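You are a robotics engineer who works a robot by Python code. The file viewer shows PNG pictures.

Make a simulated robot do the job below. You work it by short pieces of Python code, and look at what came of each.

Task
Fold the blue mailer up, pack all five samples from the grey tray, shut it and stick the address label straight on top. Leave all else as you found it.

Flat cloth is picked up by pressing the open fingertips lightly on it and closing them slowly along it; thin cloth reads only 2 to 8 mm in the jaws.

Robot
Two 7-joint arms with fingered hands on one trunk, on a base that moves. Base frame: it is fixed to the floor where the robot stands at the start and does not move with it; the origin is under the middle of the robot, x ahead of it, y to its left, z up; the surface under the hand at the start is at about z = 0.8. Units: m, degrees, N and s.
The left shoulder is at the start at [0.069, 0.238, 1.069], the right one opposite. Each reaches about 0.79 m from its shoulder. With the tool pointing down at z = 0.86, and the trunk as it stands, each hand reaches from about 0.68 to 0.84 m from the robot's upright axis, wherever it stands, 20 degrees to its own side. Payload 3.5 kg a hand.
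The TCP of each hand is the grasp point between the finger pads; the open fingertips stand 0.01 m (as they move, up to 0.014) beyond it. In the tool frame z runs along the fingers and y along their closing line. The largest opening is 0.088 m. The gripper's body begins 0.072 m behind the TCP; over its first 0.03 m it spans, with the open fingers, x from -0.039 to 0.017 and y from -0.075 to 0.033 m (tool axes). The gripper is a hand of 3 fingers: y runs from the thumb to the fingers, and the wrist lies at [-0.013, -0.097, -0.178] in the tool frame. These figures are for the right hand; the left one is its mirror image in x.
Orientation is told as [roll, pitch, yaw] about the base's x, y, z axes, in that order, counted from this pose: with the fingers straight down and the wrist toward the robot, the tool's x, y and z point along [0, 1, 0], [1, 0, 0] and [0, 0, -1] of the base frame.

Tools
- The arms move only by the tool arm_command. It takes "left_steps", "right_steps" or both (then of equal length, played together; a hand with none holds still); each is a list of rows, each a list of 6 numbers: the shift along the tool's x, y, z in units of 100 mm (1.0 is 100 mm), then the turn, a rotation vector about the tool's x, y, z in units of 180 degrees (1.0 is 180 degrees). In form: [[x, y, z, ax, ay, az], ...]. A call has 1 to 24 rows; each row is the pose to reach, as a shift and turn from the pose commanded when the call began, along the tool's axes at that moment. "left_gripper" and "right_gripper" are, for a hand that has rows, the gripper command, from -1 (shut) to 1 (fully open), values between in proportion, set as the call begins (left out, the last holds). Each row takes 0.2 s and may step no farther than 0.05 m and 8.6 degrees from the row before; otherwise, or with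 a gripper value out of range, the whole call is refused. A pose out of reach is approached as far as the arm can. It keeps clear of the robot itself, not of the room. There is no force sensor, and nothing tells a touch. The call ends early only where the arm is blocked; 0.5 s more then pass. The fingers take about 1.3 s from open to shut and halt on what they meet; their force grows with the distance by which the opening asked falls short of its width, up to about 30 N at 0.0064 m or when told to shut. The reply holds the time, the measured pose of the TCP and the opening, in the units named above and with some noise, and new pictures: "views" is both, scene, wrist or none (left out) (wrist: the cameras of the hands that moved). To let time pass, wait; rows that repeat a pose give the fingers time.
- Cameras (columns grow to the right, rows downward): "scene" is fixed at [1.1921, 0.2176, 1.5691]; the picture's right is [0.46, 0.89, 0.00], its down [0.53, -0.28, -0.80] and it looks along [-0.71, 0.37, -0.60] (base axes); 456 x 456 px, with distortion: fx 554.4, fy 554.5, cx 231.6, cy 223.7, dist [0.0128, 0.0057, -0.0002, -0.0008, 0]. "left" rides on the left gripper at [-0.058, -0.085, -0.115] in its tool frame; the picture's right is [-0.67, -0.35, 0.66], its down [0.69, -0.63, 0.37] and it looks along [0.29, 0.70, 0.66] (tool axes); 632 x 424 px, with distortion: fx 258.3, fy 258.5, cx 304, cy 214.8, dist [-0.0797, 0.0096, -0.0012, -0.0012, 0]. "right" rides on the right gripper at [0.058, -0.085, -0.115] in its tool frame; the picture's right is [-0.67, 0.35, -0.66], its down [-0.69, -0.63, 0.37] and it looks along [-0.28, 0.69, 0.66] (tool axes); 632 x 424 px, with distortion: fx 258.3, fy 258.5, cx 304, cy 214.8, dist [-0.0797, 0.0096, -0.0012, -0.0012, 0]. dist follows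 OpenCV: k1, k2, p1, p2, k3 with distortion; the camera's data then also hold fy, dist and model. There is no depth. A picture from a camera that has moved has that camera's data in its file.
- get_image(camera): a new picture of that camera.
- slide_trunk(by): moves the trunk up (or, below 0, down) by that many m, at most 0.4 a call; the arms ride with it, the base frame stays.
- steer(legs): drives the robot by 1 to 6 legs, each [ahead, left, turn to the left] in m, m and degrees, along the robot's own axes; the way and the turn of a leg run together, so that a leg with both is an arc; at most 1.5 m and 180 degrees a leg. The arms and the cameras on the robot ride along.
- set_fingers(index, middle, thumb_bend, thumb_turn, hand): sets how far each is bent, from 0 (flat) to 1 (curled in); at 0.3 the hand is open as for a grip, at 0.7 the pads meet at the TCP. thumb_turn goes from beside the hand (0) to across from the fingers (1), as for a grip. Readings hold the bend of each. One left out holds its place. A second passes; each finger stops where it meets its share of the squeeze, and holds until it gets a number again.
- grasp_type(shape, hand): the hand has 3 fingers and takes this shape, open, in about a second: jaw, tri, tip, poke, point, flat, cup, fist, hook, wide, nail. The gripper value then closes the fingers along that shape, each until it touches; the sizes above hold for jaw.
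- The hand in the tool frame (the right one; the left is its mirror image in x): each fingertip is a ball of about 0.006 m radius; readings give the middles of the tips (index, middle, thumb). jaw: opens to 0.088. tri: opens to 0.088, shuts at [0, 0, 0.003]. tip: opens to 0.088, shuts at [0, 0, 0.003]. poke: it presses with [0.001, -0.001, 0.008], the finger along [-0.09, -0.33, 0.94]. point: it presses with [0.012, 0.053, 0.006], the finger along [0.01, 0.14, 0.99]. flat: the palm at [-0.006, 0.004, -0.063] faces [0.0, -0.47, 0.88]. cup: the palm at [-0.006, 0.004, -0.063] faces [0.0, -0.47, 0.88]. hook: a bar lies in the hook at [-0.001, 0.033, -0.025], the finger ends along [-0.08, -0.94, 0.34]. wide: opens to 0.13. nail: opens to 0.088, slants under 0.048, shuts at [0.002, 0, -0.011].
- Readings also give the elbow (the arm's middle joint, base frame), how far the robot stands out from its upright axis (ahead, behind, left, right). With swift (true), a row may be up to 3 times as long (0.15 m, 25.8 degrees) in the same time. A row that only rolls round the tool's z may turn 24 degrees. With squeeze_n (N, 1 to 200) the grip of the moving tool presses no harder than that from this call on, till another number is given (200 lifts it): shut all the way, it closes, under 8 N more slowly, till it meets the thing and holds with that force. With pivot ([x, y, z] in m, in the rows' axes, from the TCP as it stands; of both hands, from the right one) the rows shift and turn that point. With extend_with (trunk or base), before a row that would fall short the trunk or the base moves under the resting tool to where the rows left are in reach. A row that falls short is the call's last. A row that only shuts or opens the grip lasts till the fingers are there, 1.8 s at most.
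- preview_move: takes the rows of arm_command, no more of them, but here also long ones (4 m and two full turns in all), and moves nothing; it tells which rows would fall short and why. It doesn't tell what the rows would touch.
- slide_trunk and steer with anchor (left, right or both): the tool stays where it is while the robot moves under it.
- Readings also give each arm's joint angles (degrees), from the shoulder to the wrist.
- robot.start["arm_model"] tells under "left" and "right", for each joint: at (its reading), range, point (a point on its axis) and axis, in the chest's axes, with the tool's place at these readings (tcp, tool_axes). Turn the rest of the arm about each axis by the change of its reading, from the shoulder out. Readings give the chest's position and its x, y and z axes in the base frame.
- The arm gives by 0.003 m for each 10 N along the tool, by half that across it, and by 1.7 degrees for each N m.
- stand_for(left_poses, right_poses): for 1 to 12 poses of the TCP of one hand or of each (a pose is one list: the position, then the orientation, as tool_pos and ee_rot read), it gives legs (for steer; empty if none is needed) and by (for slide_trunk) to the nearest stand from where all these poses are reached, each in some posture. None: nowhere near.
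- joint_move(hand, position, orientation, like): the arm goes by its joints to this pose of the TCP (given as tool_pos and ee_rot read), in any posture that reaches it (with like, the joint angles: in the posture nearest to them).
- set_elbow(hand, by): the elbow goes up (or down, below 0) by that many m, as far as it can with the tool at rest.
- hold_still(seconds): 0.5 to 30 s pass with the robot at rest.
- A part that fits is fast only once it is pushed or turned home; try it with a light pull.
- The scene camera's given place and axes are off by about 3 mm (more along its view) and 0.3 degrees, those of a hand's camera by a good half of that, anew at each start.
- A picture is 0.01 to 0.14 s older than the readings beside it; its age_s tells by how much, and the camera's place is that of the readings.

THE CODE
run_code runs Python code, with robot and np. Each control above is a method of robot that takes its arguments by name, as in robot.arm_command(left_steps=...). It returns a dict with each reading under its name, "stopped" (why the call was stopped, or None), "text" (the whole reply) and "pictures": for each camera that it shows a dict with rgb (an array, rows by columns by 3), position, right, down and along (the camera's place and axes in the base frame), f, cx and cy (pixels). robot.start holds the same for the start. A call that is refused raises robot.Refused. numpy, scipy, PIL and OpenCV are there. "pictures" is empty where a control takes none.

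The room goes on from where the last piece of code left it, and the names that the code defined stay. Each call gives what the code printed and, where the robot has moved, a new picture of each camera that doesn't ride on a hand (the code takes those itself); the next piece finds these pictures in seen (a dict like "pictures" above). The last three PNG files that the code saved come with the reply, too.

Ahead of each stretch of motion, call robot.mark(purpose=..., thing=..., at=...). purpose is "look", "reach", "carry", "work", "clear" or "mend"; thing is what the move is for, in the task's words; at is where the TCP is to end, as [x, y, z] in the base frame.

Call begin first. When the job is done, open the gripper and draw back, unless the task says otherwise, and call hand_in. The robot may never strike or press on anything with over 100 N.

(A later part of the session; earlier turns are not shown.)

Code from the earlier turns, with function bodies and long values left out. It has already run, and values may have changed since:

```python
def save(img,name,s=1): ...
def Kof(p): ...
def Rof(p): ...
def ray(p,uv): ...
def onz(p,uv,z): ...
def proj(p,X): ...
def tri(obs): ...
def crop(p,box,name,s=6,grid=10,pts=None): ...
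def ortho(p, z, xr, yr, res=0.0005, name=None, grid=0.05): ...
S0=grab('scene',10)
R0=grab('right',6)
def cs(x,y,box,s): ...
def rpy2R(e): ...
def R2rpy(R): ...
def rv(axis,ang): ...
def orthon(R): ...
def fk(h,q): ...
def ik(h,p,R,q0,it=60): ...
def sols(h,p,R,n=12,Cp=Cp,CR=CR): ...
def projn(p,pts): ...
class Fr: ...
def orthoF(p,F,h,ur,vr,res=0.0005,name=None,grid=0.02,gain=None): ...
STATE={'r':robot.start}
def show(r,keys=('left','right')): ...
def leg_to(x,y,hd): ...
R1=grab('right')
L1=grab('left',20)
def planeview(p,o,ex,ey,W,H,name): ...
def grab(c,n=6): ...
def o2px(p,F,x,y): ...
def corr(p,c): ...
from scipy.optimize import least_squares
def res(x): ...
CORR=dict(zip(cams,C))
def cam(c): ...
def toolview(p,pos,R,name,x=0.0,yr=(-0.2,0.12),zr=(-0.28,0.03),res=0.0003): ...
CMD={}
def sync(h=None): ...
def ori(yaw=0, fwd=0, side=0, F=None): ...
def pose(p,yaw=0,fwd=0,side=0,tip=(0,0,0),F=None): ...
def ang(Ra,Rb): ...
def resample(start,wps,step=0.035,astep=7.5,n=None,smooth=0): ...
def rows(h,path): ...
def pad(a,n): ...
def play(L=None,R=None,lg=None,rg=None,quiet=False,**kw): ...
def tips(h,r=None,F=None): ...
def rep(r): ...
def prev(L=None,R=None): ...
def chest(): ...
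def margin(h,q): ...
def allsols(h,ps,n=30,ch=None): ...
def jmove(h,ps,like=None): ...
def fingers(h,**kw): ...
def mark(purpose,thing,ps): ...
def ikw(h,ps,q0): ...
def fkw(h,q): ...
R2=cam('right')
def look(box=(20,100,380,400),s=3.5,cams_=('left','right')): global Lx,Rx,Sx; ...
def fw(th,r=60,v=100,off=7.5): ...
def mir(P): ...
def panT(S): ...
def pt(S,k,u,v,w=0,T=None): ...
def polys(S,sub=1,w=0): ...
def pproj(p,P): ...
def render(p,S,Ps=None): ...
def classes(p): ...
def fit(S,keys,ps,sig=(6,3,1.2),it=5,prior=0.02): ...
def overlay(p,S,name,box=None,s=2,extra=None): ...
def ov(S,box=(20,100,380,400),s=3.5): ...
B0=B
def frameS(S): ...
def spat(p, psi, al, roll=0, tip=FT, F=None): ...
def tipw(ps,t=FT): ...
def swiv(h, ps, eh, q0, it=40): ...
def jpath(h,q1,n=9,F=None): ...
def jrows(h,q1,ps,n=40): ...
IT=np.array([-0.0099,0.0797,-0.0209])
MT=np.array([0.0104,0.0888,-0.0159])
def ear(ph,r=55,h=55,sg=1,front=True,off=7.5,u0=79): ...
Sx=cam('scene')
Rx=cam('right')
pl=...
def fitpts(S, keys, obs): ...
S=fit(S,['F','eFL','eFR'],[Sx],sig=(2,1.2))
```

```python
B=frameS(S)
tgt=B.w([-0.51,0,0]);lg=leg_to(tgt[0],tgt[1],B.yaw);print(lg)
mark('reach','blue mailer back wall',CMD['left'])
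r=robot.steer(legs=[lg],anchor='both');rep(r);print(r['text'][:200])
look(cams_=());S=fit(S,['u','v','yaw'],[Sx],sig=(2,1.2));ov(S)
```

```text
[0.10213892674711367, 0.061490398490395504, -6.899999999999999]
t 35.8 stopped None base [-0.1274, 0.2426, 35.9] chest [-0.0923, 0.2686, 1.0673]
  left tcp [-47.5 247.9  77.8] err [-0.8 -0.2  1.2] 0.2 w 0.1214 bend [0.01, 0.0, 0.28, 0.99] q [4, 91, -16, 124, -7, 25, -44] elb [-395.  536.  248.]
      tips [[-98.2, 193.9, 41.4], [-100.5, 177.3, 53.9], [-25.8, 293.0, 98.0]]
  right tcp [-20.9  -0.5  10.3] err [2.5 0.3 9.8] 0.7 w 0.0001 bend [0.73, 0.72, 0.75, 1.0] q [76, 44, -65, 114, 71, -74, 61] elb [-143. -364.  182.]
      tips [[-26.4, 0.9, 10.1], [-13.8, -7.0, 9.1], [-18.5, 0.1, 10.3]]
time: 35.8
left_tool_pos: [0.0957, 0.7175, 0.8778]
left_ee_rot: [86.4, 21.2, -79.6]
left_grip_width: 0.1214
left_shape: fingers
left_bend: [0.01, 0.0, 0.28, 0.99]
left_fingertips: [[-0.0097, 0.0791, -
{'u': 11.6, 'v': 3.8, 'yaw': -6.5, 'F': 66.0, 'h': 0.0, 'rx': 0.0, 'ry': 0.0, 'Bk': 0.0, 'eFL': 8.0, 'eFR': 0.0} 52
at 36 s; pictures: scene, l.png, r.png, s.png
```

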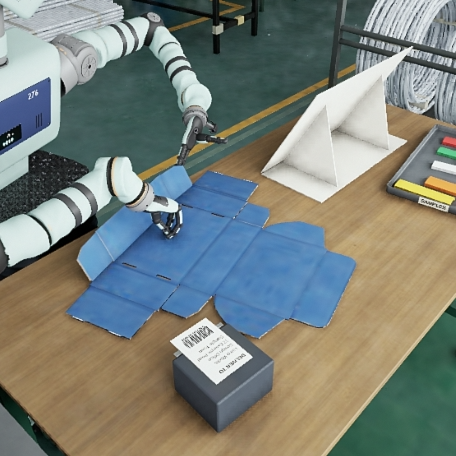

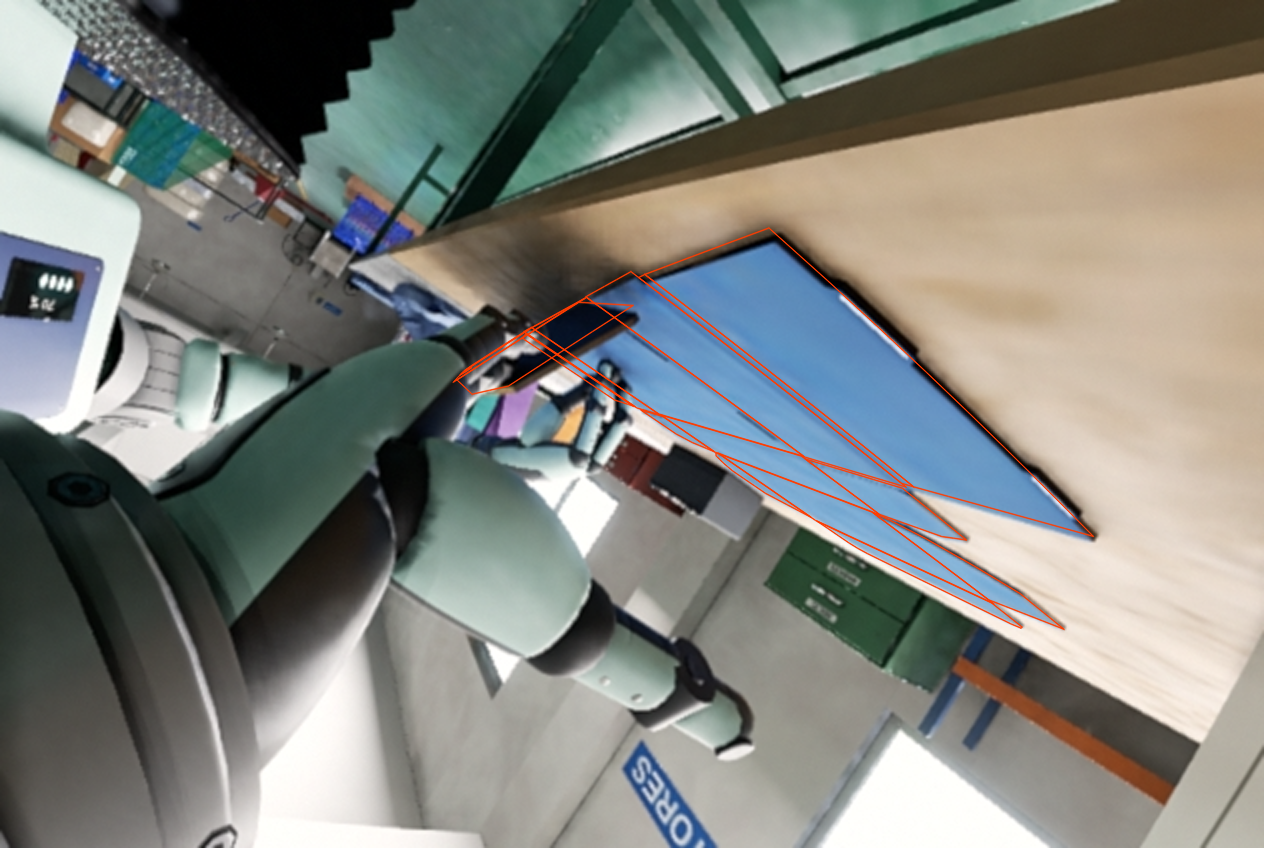

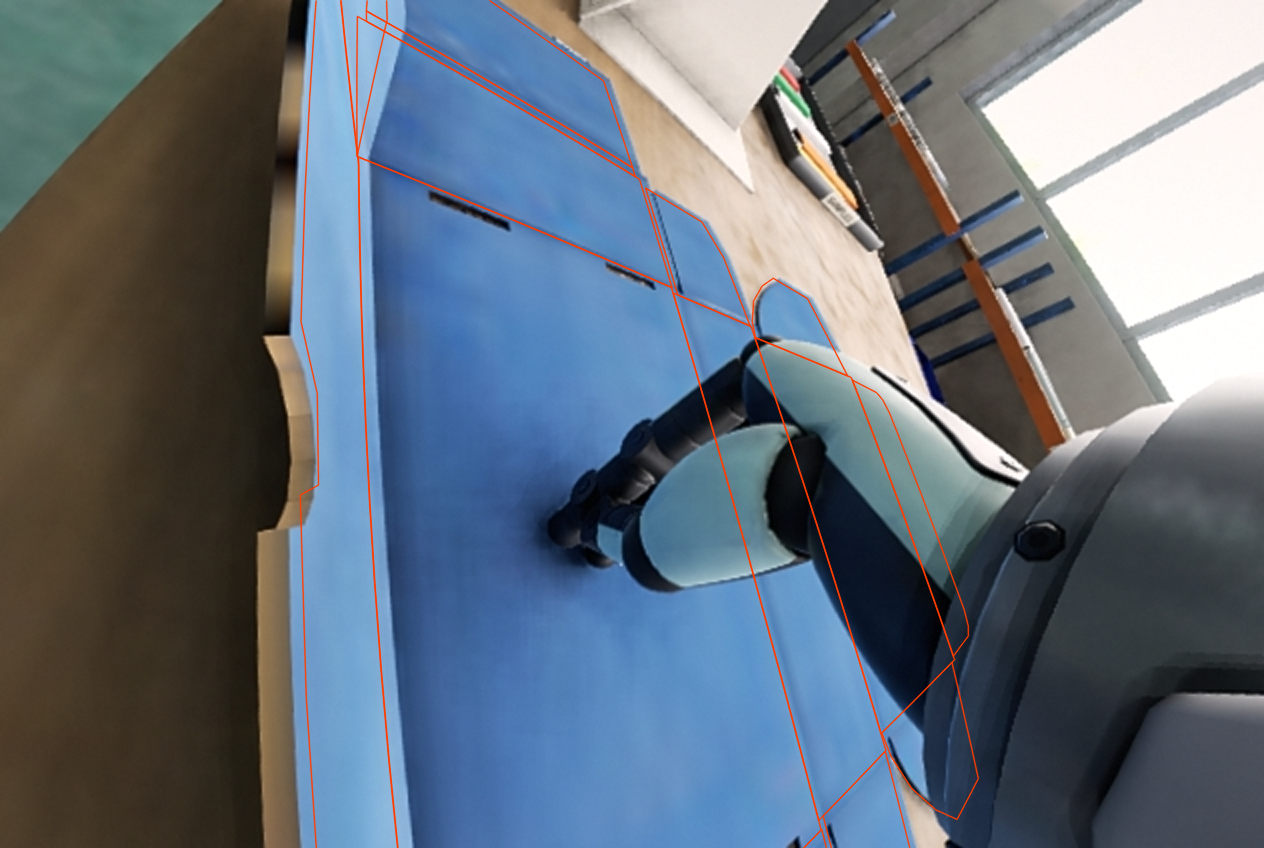

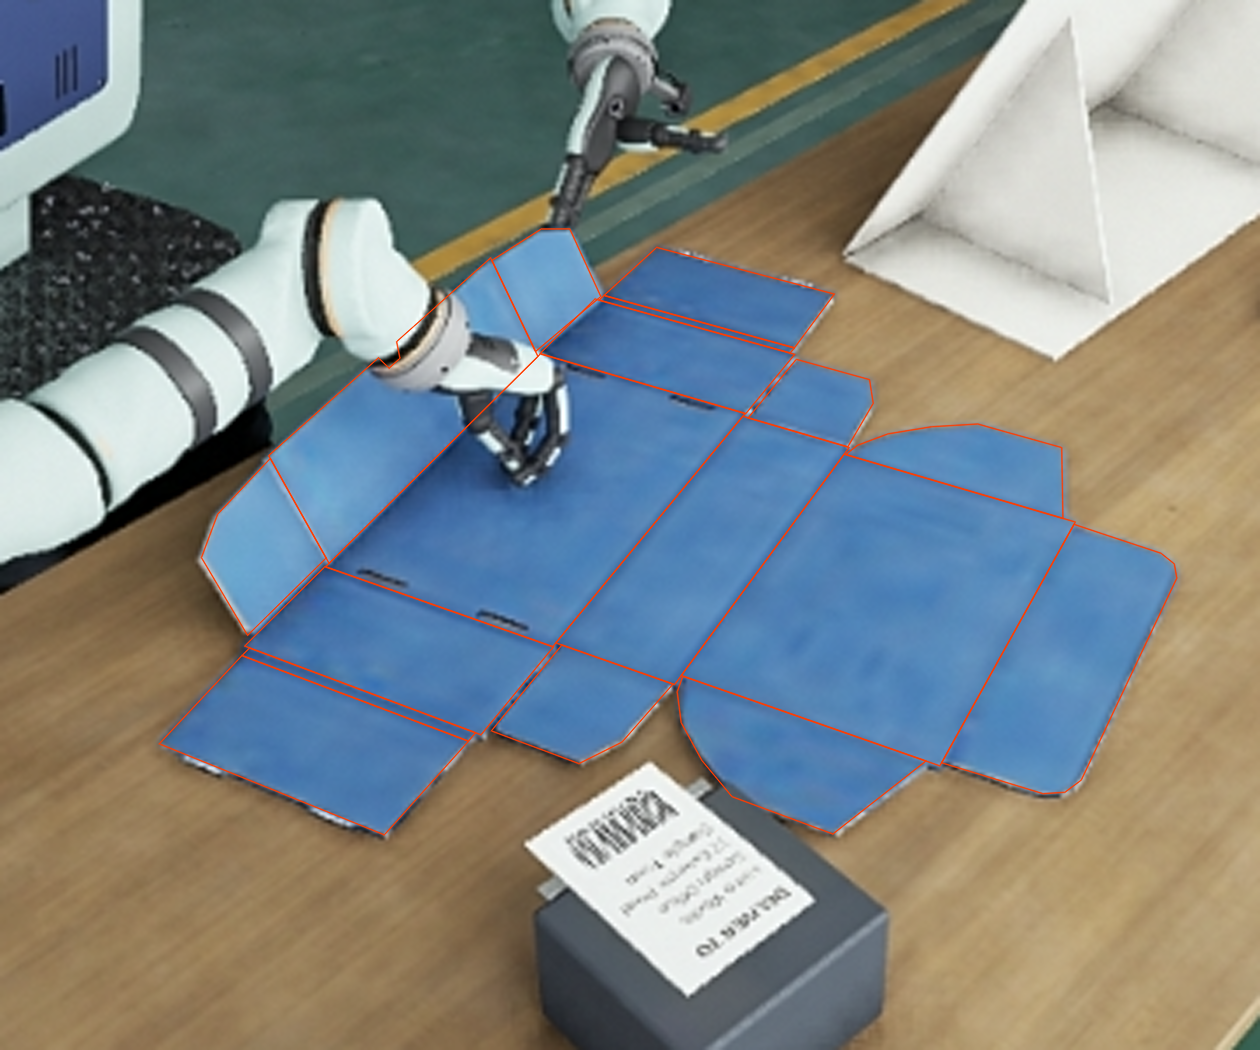

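```python
from scipy.spatial import ConvexHull
Sc=corr(S0,CORR['scene'])
def cr_(p,c): return corr(p,CORR[c])
c_br,e=tri([(Sc,cs(65,858,(250,30),6)),(cr_(L1,'left'),[706/2-.25,272/2-.25]),(cr_(R1,'right'),[297/2-.25,164/2-.25])]);print(c_br,e)
c_tr,e=tri([(Sc,cs(400,392,(250,30),6)),(cr_(L1,'left'),[548/2-.25,33/2-.25])]);print(c_tr,e)
c_tl,e=tri([(Sc,cs(980,95,(250,30),6)),(cr_(L1,'left'),[346/2-.25,258/2-.25])]);print(c_tl,e)
c_bk=onz(Sc,cs(430,1037,(250,30),6),0.801);dl=c_tl-c_tr;dl[2]=0
STAND=np.array([c_br,c_tr,c_bk,c_br+dl,c_tr+dl,c_bk+dl]);print((B.l(STAND)*1000).round())
ptop=[onz(Sc,np.array(x)/3-.33,0.872) for x in ((520,1080),(680,970),(822,1083),(655,1208))]
lab=[onz(Sc,np.array(x)/3-.33,0.875) for x in ((510,1023),(618,953),(756,1075),(650,1154))]
print((B.l(ptop)*1000).round(),(B.l(lab)*1000).round())
PRN=np.array(ptop+lab+[p*[1,1,0]+[0,0,0.8] for p in ptop])
def hull_dist(V,P):
    H=ConvexHull(V,qhull_options='QJ');out=np.full(len(P),9.)
    for s in H.simplices: out=np.minimum(out,tri_dist(V[s],P))
    ins=(P@H.equations[:,:3].T+H.equations[:,3]).max(1)<0
    return np.where(ins,-out,out)
def seg_d(a,b,P):
    t=np.clip((P-a)@(b-a)/max(1e-12,(b-a)@(b-a)),0,1);return np.linalg.norm(P-a-t[:,None]*(b-a),axis=1)
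def tri_dist(T,P):
    n=np.cross(T[1]-T[0],T[2]-T[0]);n/=max(1e-12,np.linalg.norm(n));d=(P-T[0])@n
    ins=np.ones(len(P),bool);e=np.full(len(P),9.)
    for i in range(len(T)):
        a,b=T[i],T[(i+1)%len(T)];ins&=np.cross(b-a,P-a)@n>=0;e=np.minimum(e,seg_d(a,b,P))
    return np.where(ins,np.abs(d),e)
def chain(name,pts,rs):
    o=[]
    for i in range(len(pts)-1):
        a,b=np.array(pts[i]),np.array(pts[i+1]);n=max(1,int(np.linalg.norm(b-a)/0.008))
        o+=[(name,a+(b-a)*k/n,rs[i]+(rs[i+1]-rs[i])*k/n) for k in range(n)]
    return o+[(name+'tip',np.array(pts[-1]),rs[-1])]
ax=np.array([0,.6,.8]);bx=np.array([0,.8,-.6])
BODY=[('palm',np.array(p),r_) for p,r_ in (((-.012,.015,-.075),.015),((.004,.015,-.075),.015),((-.018,-.01,-.088),.016),((.0,-.01,-.088),.016),((-.022,-.04,-.103),.016),((-.002,-.04,-.103),.016))]
BODY+=[('flange',np.array([-.013,-.064,-.128])+ax*d+0.028*(np.cos(a)*np.array([1,0,0])+np.sin(a)*bx),.014) for a in np.arange(8)*np.pi/4 for d in (0,0.01)]
BODY+=[('wrist',np.array([-.013,-.097,-.178]),.05),('cam',np.array([.060,-.089,-.119]),.013),('cam',np.array([.066,-.104,-.133]),.018),('cam',np.array([.04,-.08,-.128]),.01)]
FING={'flat':chain('mid',[(-.012,.026,-.072),(-.0104,.0888,-.016)],[.009,.006])+chain('idx',[(.01,.024,-.072),(.0099,.0797,-.021)],[.009,.006]),
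'open':chain('mid',[(-.012,.026,-.072),(-.011,.051,-.036),(-.01,.055,-.012),(-.009,.05,.003)],[.009,.008,.007,.006])+chain('idx',[(.01,.024,-.072),(.008,.047,-.036),(.006,.052,-.012),(.005,.049,.002)],[.009,.008,.007,.006]),
'shut':chain('mid',[(-.012,.026,-.072),(-.011,.031,-.03),(-.01,.017,-.009),(-.009,.006,.003)],[.009,.008,.007,.006])+chain('idx',[(.01,.024,-.072),(.008,.027,-.03),(.006,.016,-.009),(.005,.006,.003)],[.009,.008,.007,.006])}
THUMB={'open':chain('th',[(.005,-.02,-.075),(.003,-.035,-.04),(0,-.053,0)],[.016,.012,.006]),'shut':chain('th',[(.005,-.02,-.075),(.003,-.026,-.04),(0,-.007,.003)],[.016,.012,.006])}
def spheres(h,ps,f,t):
    L_=BODY+FING[f]+THUMB[t];m=np.array([1,1,1]) if h=='right' else np.array([-1,1,1])
    return [s[0] for s in L_],ps[0]+np.array([s[1]*m for s in L_])@ps[1].T,np.array([s[2] for s in L_])
def clear(h,ps,f,t,S=None,lim=12,skip=()):
    nm,P,rs=spheres(h,ps,f,t);o=[]
    ds={'stand':hull_dist(STAND,P)-rs,'printer':hull_dist(PRN,P)-rs,'table':np.where(P[:,:2]@[.94,.342]>0.29-rs,P[:,2]-0.8-rs,9)}
    if S:
        for k,V in polys(S).items():
            V=V[[0,1,2,7]] if k=='F' else V
            ds[k]=tri_dist(V,P)-rs-0.0015
    for k,d in ds.items():
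        if k in skip: continue
        g={}
        for n_,x in zip(nm,d*1000):
            if x<(25 if k in('stand','printer') else lim): g[n_]=min(g.get(n_,99),x)
        if g: o.append(k+':'+','.join('%s %d'%(a,round(b)) for a,b in g.items()))
    return ' | '.join(o)
B=frameS(S)
for ps_ in (spat([112,210,8],-58,33,0,MT),spat([112,210,8],-66,33,0,MT),spat([118,185,40],-60,28,5,MT),spat([135,105,12],-60,20,25,MT),spat([135,105,12],-70,20,25,MT),spat([120,105,50],-70,20,35,MT),spat([86,105,62],-80,20,45,MT)):
    q,ok=swiv('left',ps_,190,[60,55,-45,70,-50,60,-100]);print(q.round(),ok,clear('left',ps_,'flat','open'))
```

```text
[0.13251572 0.8465052  0.80473204] [array([-0.1,  0.2]), array([-0.1, -0.1]), array([-0.2, -0.2])]
[0.2722037  0.89714108 1.0640752 ] [array([-0.2,  0.4]), array([-0.4, -0.2])]
[0.13092525 1.29595734 1.06429073] [array([ 0., -0.]), array([0., 0.])]
[[ 59. 330.   5.]
 [201. 287. 264.]
 [243. 276.   1.]
 [182. 734.   5.]
 [325. 692. 264.]
 [367. 681.   1.]]
[[ 202. -338.   72.]
 [ 243. -232.   72.]
 [ 345. -270.   72.]
 [ 302. -376.   72.]] [[ 179. -310.   75.]
 [ 207. -239.   75.]
 [ 313. -283.   75.]
 [ 286. -351.   75.]]
[ 51.  71. -44.  90. -50.  37. -80.] True stand:palm 20,th 21 | table:mid 6,midtip 2,idxtip 9
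[ 55.  69. -46.  82. -48.  52. -93.] True stand:palm 8,cam 24,idx 23,th 10 | table:mid 6,midtip 2,idxtip 9
[ 52.  70. -43.  91. -45.  39. -89.] True 
[  64.   63.  -66.   87.   -6.   31. -142.] True table:mid 8,midtip 6
[  68.   60.  -68.   75.  -18.   52. -144.] True stand:wrist 0,cam 1 | table:mid 8,midtip 6
[  63.   63.  -57.   84.  -30.   50. -140.] True 
[  63.   63.  -53.   83.  -40.   67. -153.] True
at 36 s; pictures: none, as the robot has not moved
```

```python
def chk(h,path,f,t,S=None,every=2,**kw):
    q=np.array(STATE['r'][h+'_joint angles'])
    for i,p_ in enumerate(path):
        q,ok=ikw(h,p_,q)
        if i%every==0 or i==len(path)-1 or not ok: print(i,q.round().astype(int).tolist(),'' if ok else 'FAIL',clear(h,p_,f,t,S,**kw))
w=[spat([-112,212,58],-70,19,-70,MT),spat([-50,222,58],-64,24,-45,MT),spat([50,214,40],-58,30,-15,MT),spat([110,209,16],-57,33,0,MT),spat([113,208,10],-57,33,0,MT)]
pl=resample(CMD['left'],w,step=0.025,smooth=1)
chk('left',pl,'flat','open',S);prev(L=pl)
```

```text
0 [-5, 91, -8, 123, -7, 29, -50]  eFL:mid 8,midtip 4
2 [-9, 91, -2, 121, -10, 30, -57]  eFL:midtip 11
4 [3, 90, -9, 119, -16, 27, -61]  
6 [21, 88, -23, 114, -26, 26, -63]  
8 [37, 83, -35, 108, -38, 27, -65]  
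10 [47, 75, -42, 97, -48, 33, -73]  
11 [50, 71, -44, 91, -51, 36, -78]  stand:palm 23,th 23 | table:mid 8,midtip 4,idxtip 11 | eBL:midtip 6
every row is in reach
left fingertips at the last pose, as now bent (base frame): [[0.248, 0.801, 0.818], [0.247, 0.782, 0.809], [0.229, 0.797, 0.952]]
at 36 s; pictures: scene
```

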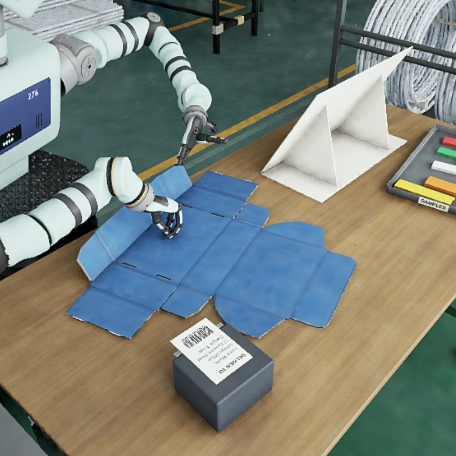

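```python
pl+=resample(pl[-1],[spat([113,208,5.0],-57,33,0,MT)],step=0.003)
mark('reach','blue mailer back left ear',pl[-1])
r=play(L=pl)
look(cams_=());S.update(F=55,eFL=0);S=fit(S,['F','eFL','eFR'],[Sx],sig=(3,1.2));ov(S)
```

```text
t 39.1 stopped None base [-0.1275, 0.2424, 35.9] chest [-0.0902, 0.2684, 1.067]
  left tcp [117.5 219.7  94.8] err [ 0.5 -1.3  0. ] 0.4 w 0.1214 bend [0.01, 0.0, 0.28, 0.99] q [49, 71, -42, 92, -53, 36, -76] elb [-267.  491.  188.]
      tips [[125.7, 224.3, 12.9], [115.4, 206.7, 6.0], [109.1, 231.8, 146.8]]
  right tcp [-18.8  -0.4  11.1] err [ 4.1  0.6 10.6] 0.6 w 0.0001 bend [0.73, 0.72, 0.75, 1.0] q [76, 44, -65, 114, 71, -74, 61] elb [-144. -361.  186.]
      tips [[-24.4, 1.0, 10.9], [-12.3, -6.5, 9.5], [-15.5, 1.8, 12.5]]
{'u': 11.6, 'v': 3.8, 'yaw': -6.5, 'F': 59.6, 'h': 0.0, 'rx': 0.0, 'ry': 0.0, 'Bk': 0.0, 'eFL': 7.7, 'eFR': 6.6} 135
at 39 s; pictures: scene, l.png, r.png, s.png
```

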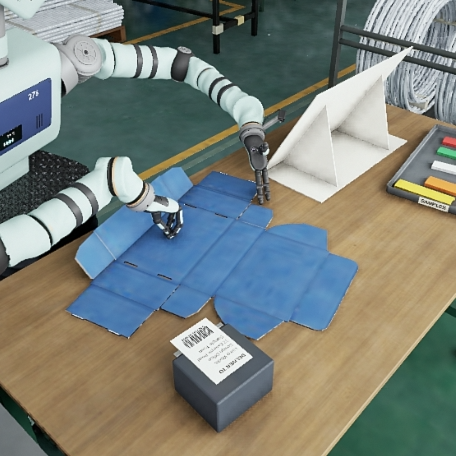

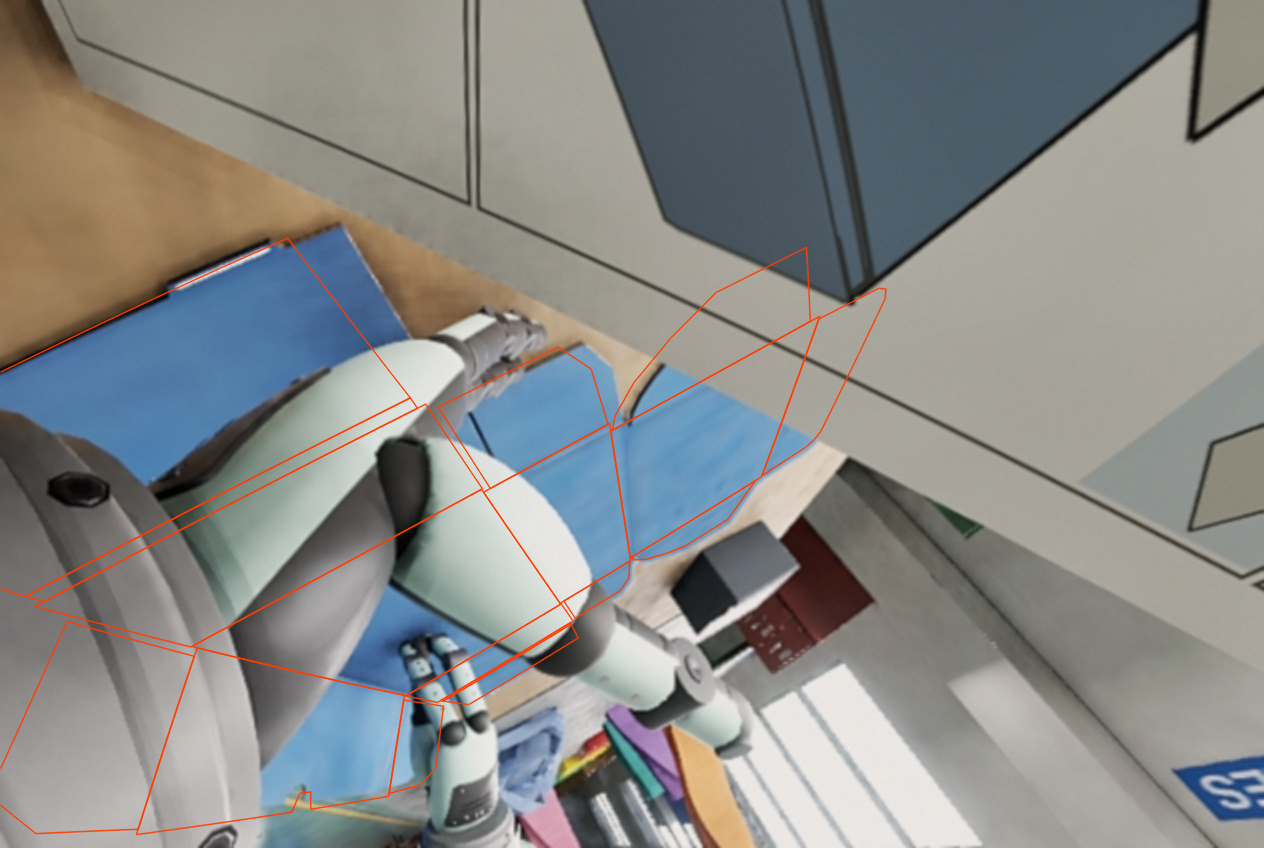

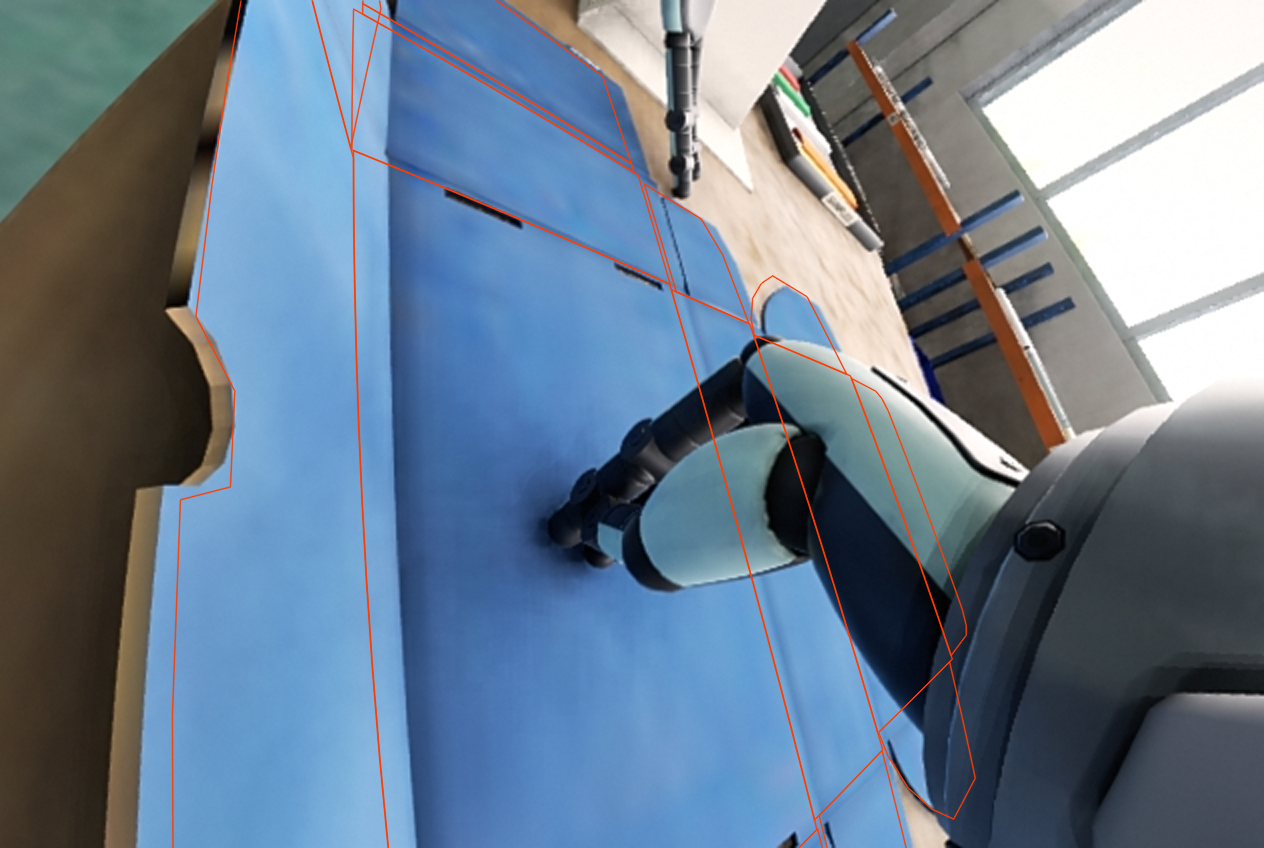

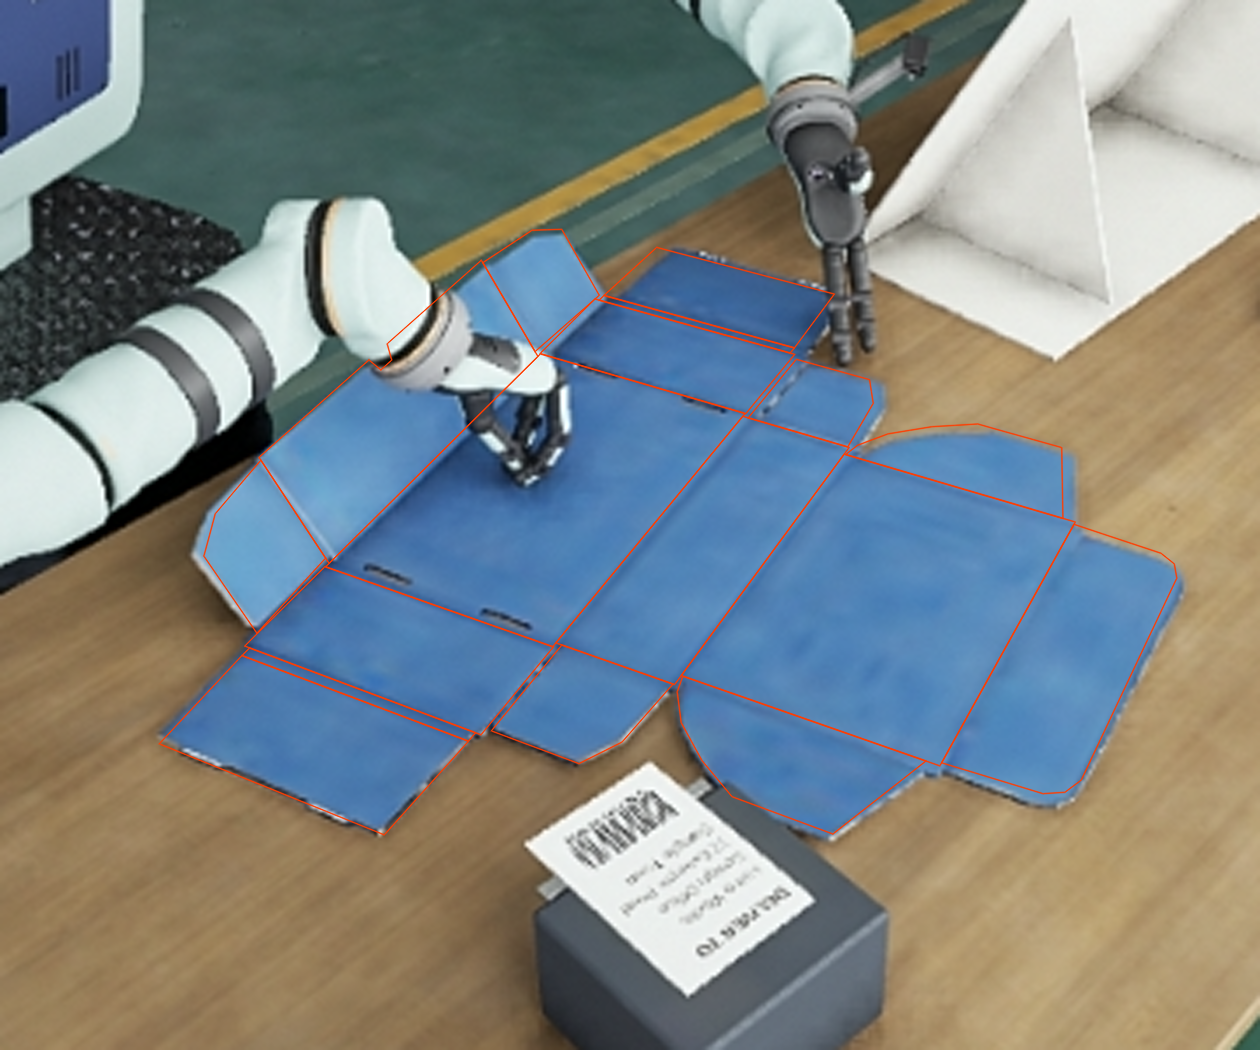

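```python
S.update(eFL=0,eFR=0,F=55,u=15,yaw=-7.5)
S=fit(S,['u','v','yaw','F','eFL','eFR'],[Sx],sig=(3,1.2));ov(S)
orthoF(Lx,frameS(S),0.003,(0.0,0.2),(0.08,0.32),0.00025,'a.png',grid=0.01)
overlay(Rx,S,'r.png',(230,0,420,190),6)
overlay(Sx,S,'s.png',(20,100,380,400),3.5)
```

```text
{'u': 15.5, 'v': 6.7, 'yaw': -8.2, 'F': 57.8, 'h': 0.0, 'rx': 0.0, 'ry': 0.0, 'Bk': 0.0, 'eFL': -1.2, 'eFR': 3.5} 45
at 39 s; pictures: a.png, r.png, s.png
```

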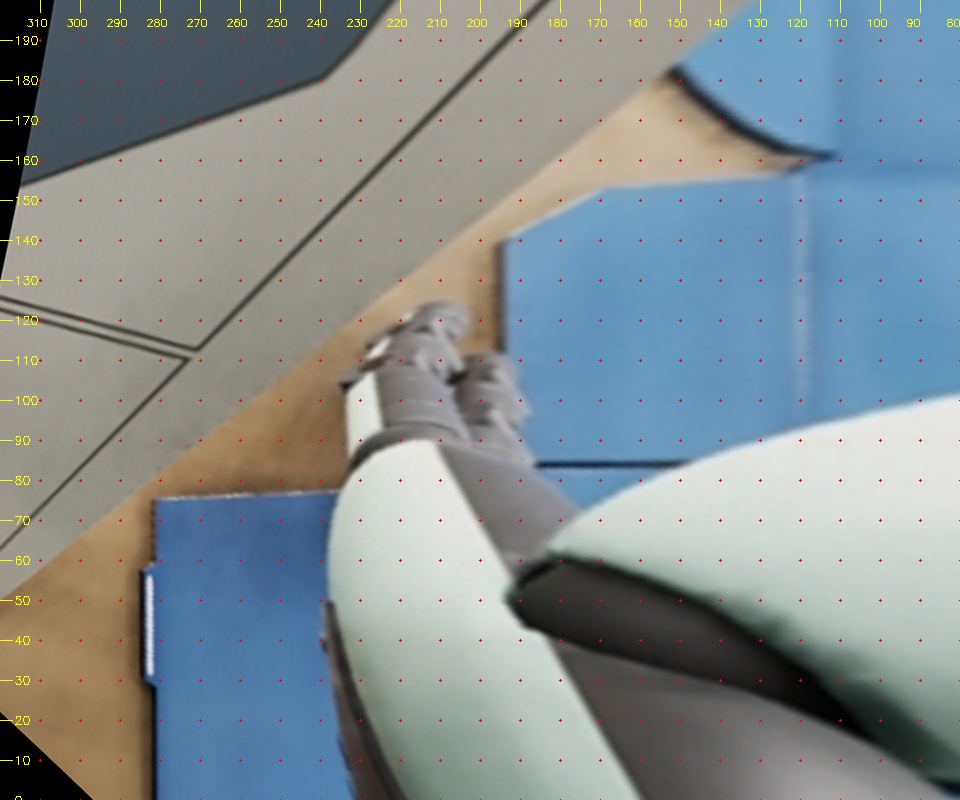

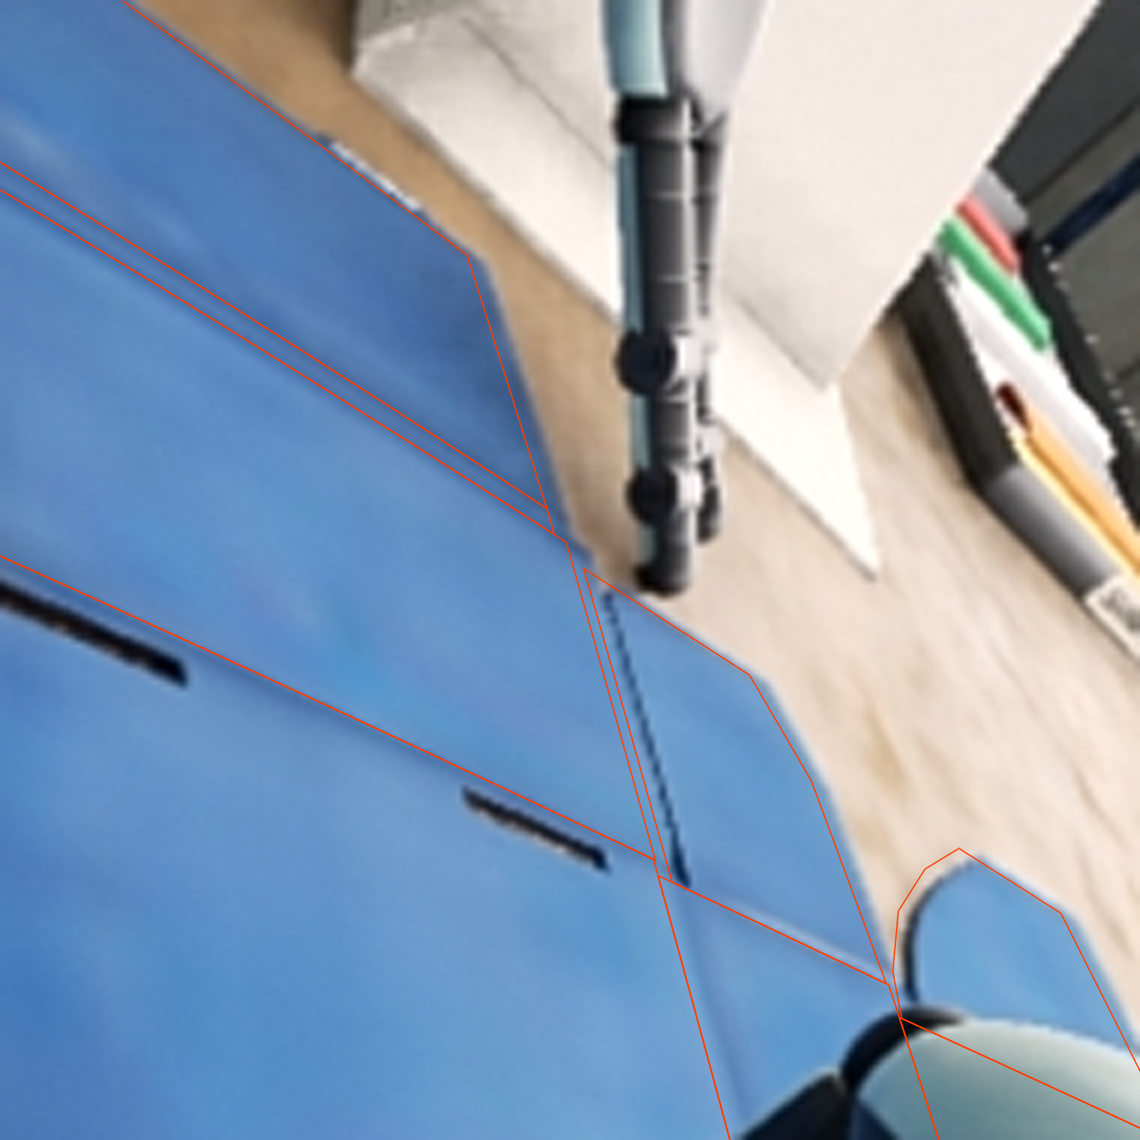

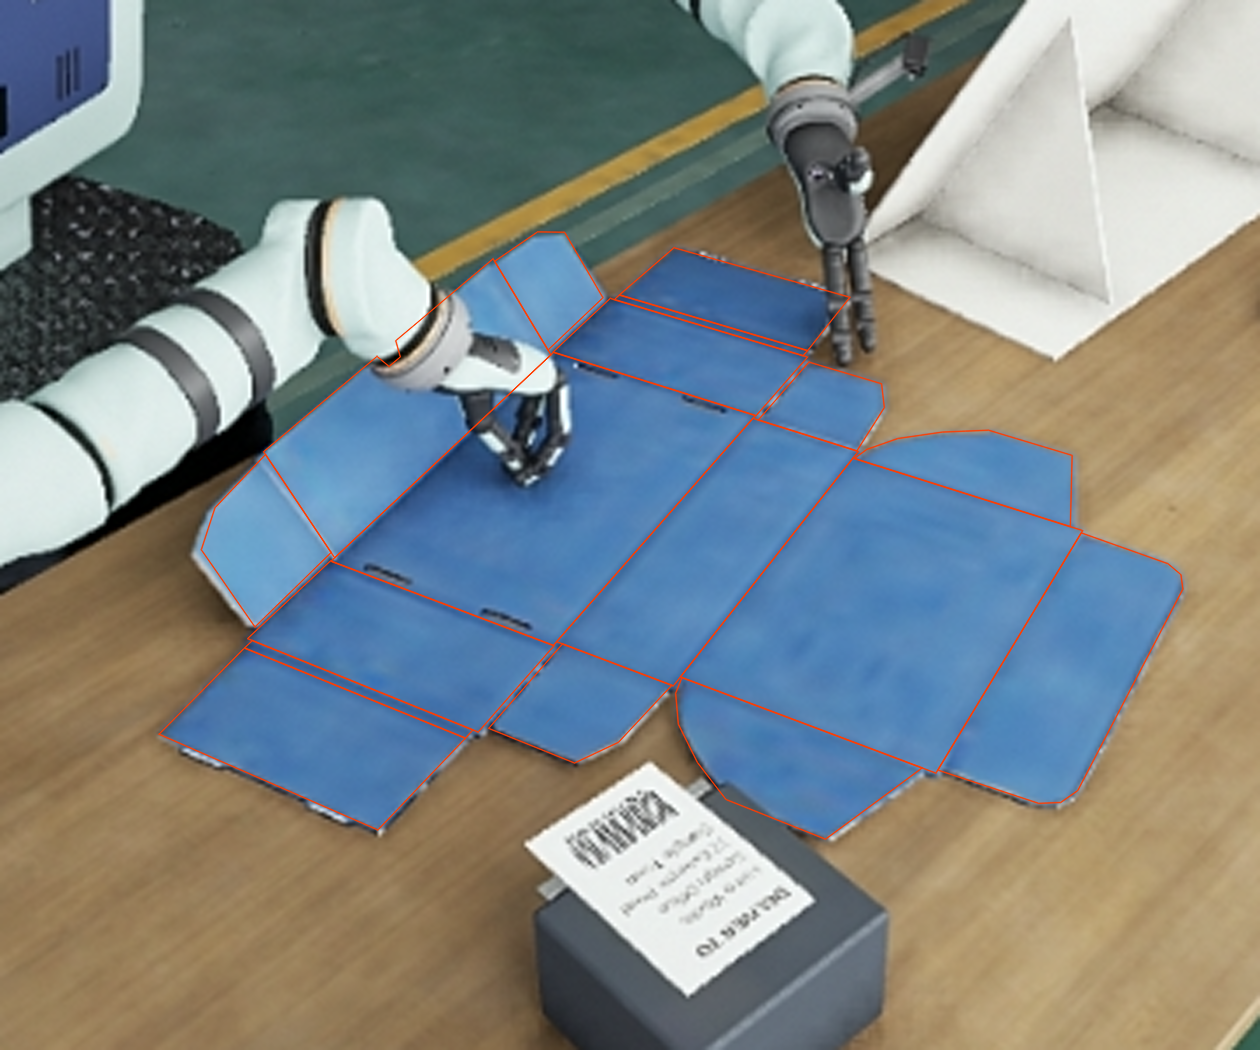

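```python
Bs=frameS(S);B=Fr(Bs.w([0.0015,-0.0027,0]),Bs.yaw)
S['u'],S['v']=(B0.l(B.o)*1000)[:2]
print(tips('left').round(1),tipw(CMD['left'],MT))
psi=-57+1.7;u_=112
def edge(th,pre,r0=75.5,v0=121.5,dv=4.5,dh=3.0):
    t=np.radians(th);return v0+(r0-pre)*np.cos(t)+dv,(r0-pre)*np.sin(t)+dh
pl=resample(CMD['left'],[spat([u_,205,3],psi,33,0,MT),spat([u_,198.5,3],psi,33,0,MT)],step=0.003)
pl+=resample(pl[-1],[spat([u_,*edge(a,pre)],psi,33,0,MT) for a,pre in ((4,3.5),(8,4),(14,4.5),(20,5),(26,5.5))],step=0.005)
print(len(pl),clear('left',pl[-1],'flat','open'))
mark('work','blue mailer back left ear',pl[-1])
r=play(L=pl)
look(cams_=());S['eBL']=20;S=fit(S,['eBL'],[Sx],sig=(2,1.2));ov(S);overlay(Rx,S,'r.png',(230,0,420,190),6)
```

```text
[[114.1 227.1  12.9]
 [104.4 209.3   6. ]
 [ 97.4 234.1 146.8]] [101.94806346 210.50303343   5.        ]
14 
t 42.9 stopped None base [-0.1275, 0.2424, 35.9] chest [-0.0898, 0.2685, 1.0669]
  left tcp [114.1 201.  123.6] err [-1.5 -1.   0.1] 0.3 w 0.1214 bend [0.01, 0.0, 0.28, 0.99] q [56, 72, -46, 94, -56, 33, -68] elb [-270.  477.  203.]
      tips [[122.2, 205.8, 41.7], [110.3, 190.3, 33.1], [105.3, 212.9, 175.5]]
  right tcp [-23.7  -1.8  11.1] err [ 4.1  0.6 10.6] 0.6 w 0.0001 bend [0.73, 0.72, 0.75, 1.0] q [76, 44, -65, 114, 71, -74, 61] elb [-138. -367.  184.]
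      tips [[-29.3, -0.6, 10.9], [-17.0, -7.7, 9.5], [-20.4, 0.5, 12.5]]
{'u': 16.6, 'v': 3.8, 'yaw': -8.2, 'F': 57.8, 'h': 0.0, 'rx': 0.0, 'ry': 0.0, 'Bk': 0.0, 'eFL': -1.2, 'eFR': 3.5, 'eBL': -2.6} 125
at 43 s; pictures: scene, l.png, s.png, r.png
```

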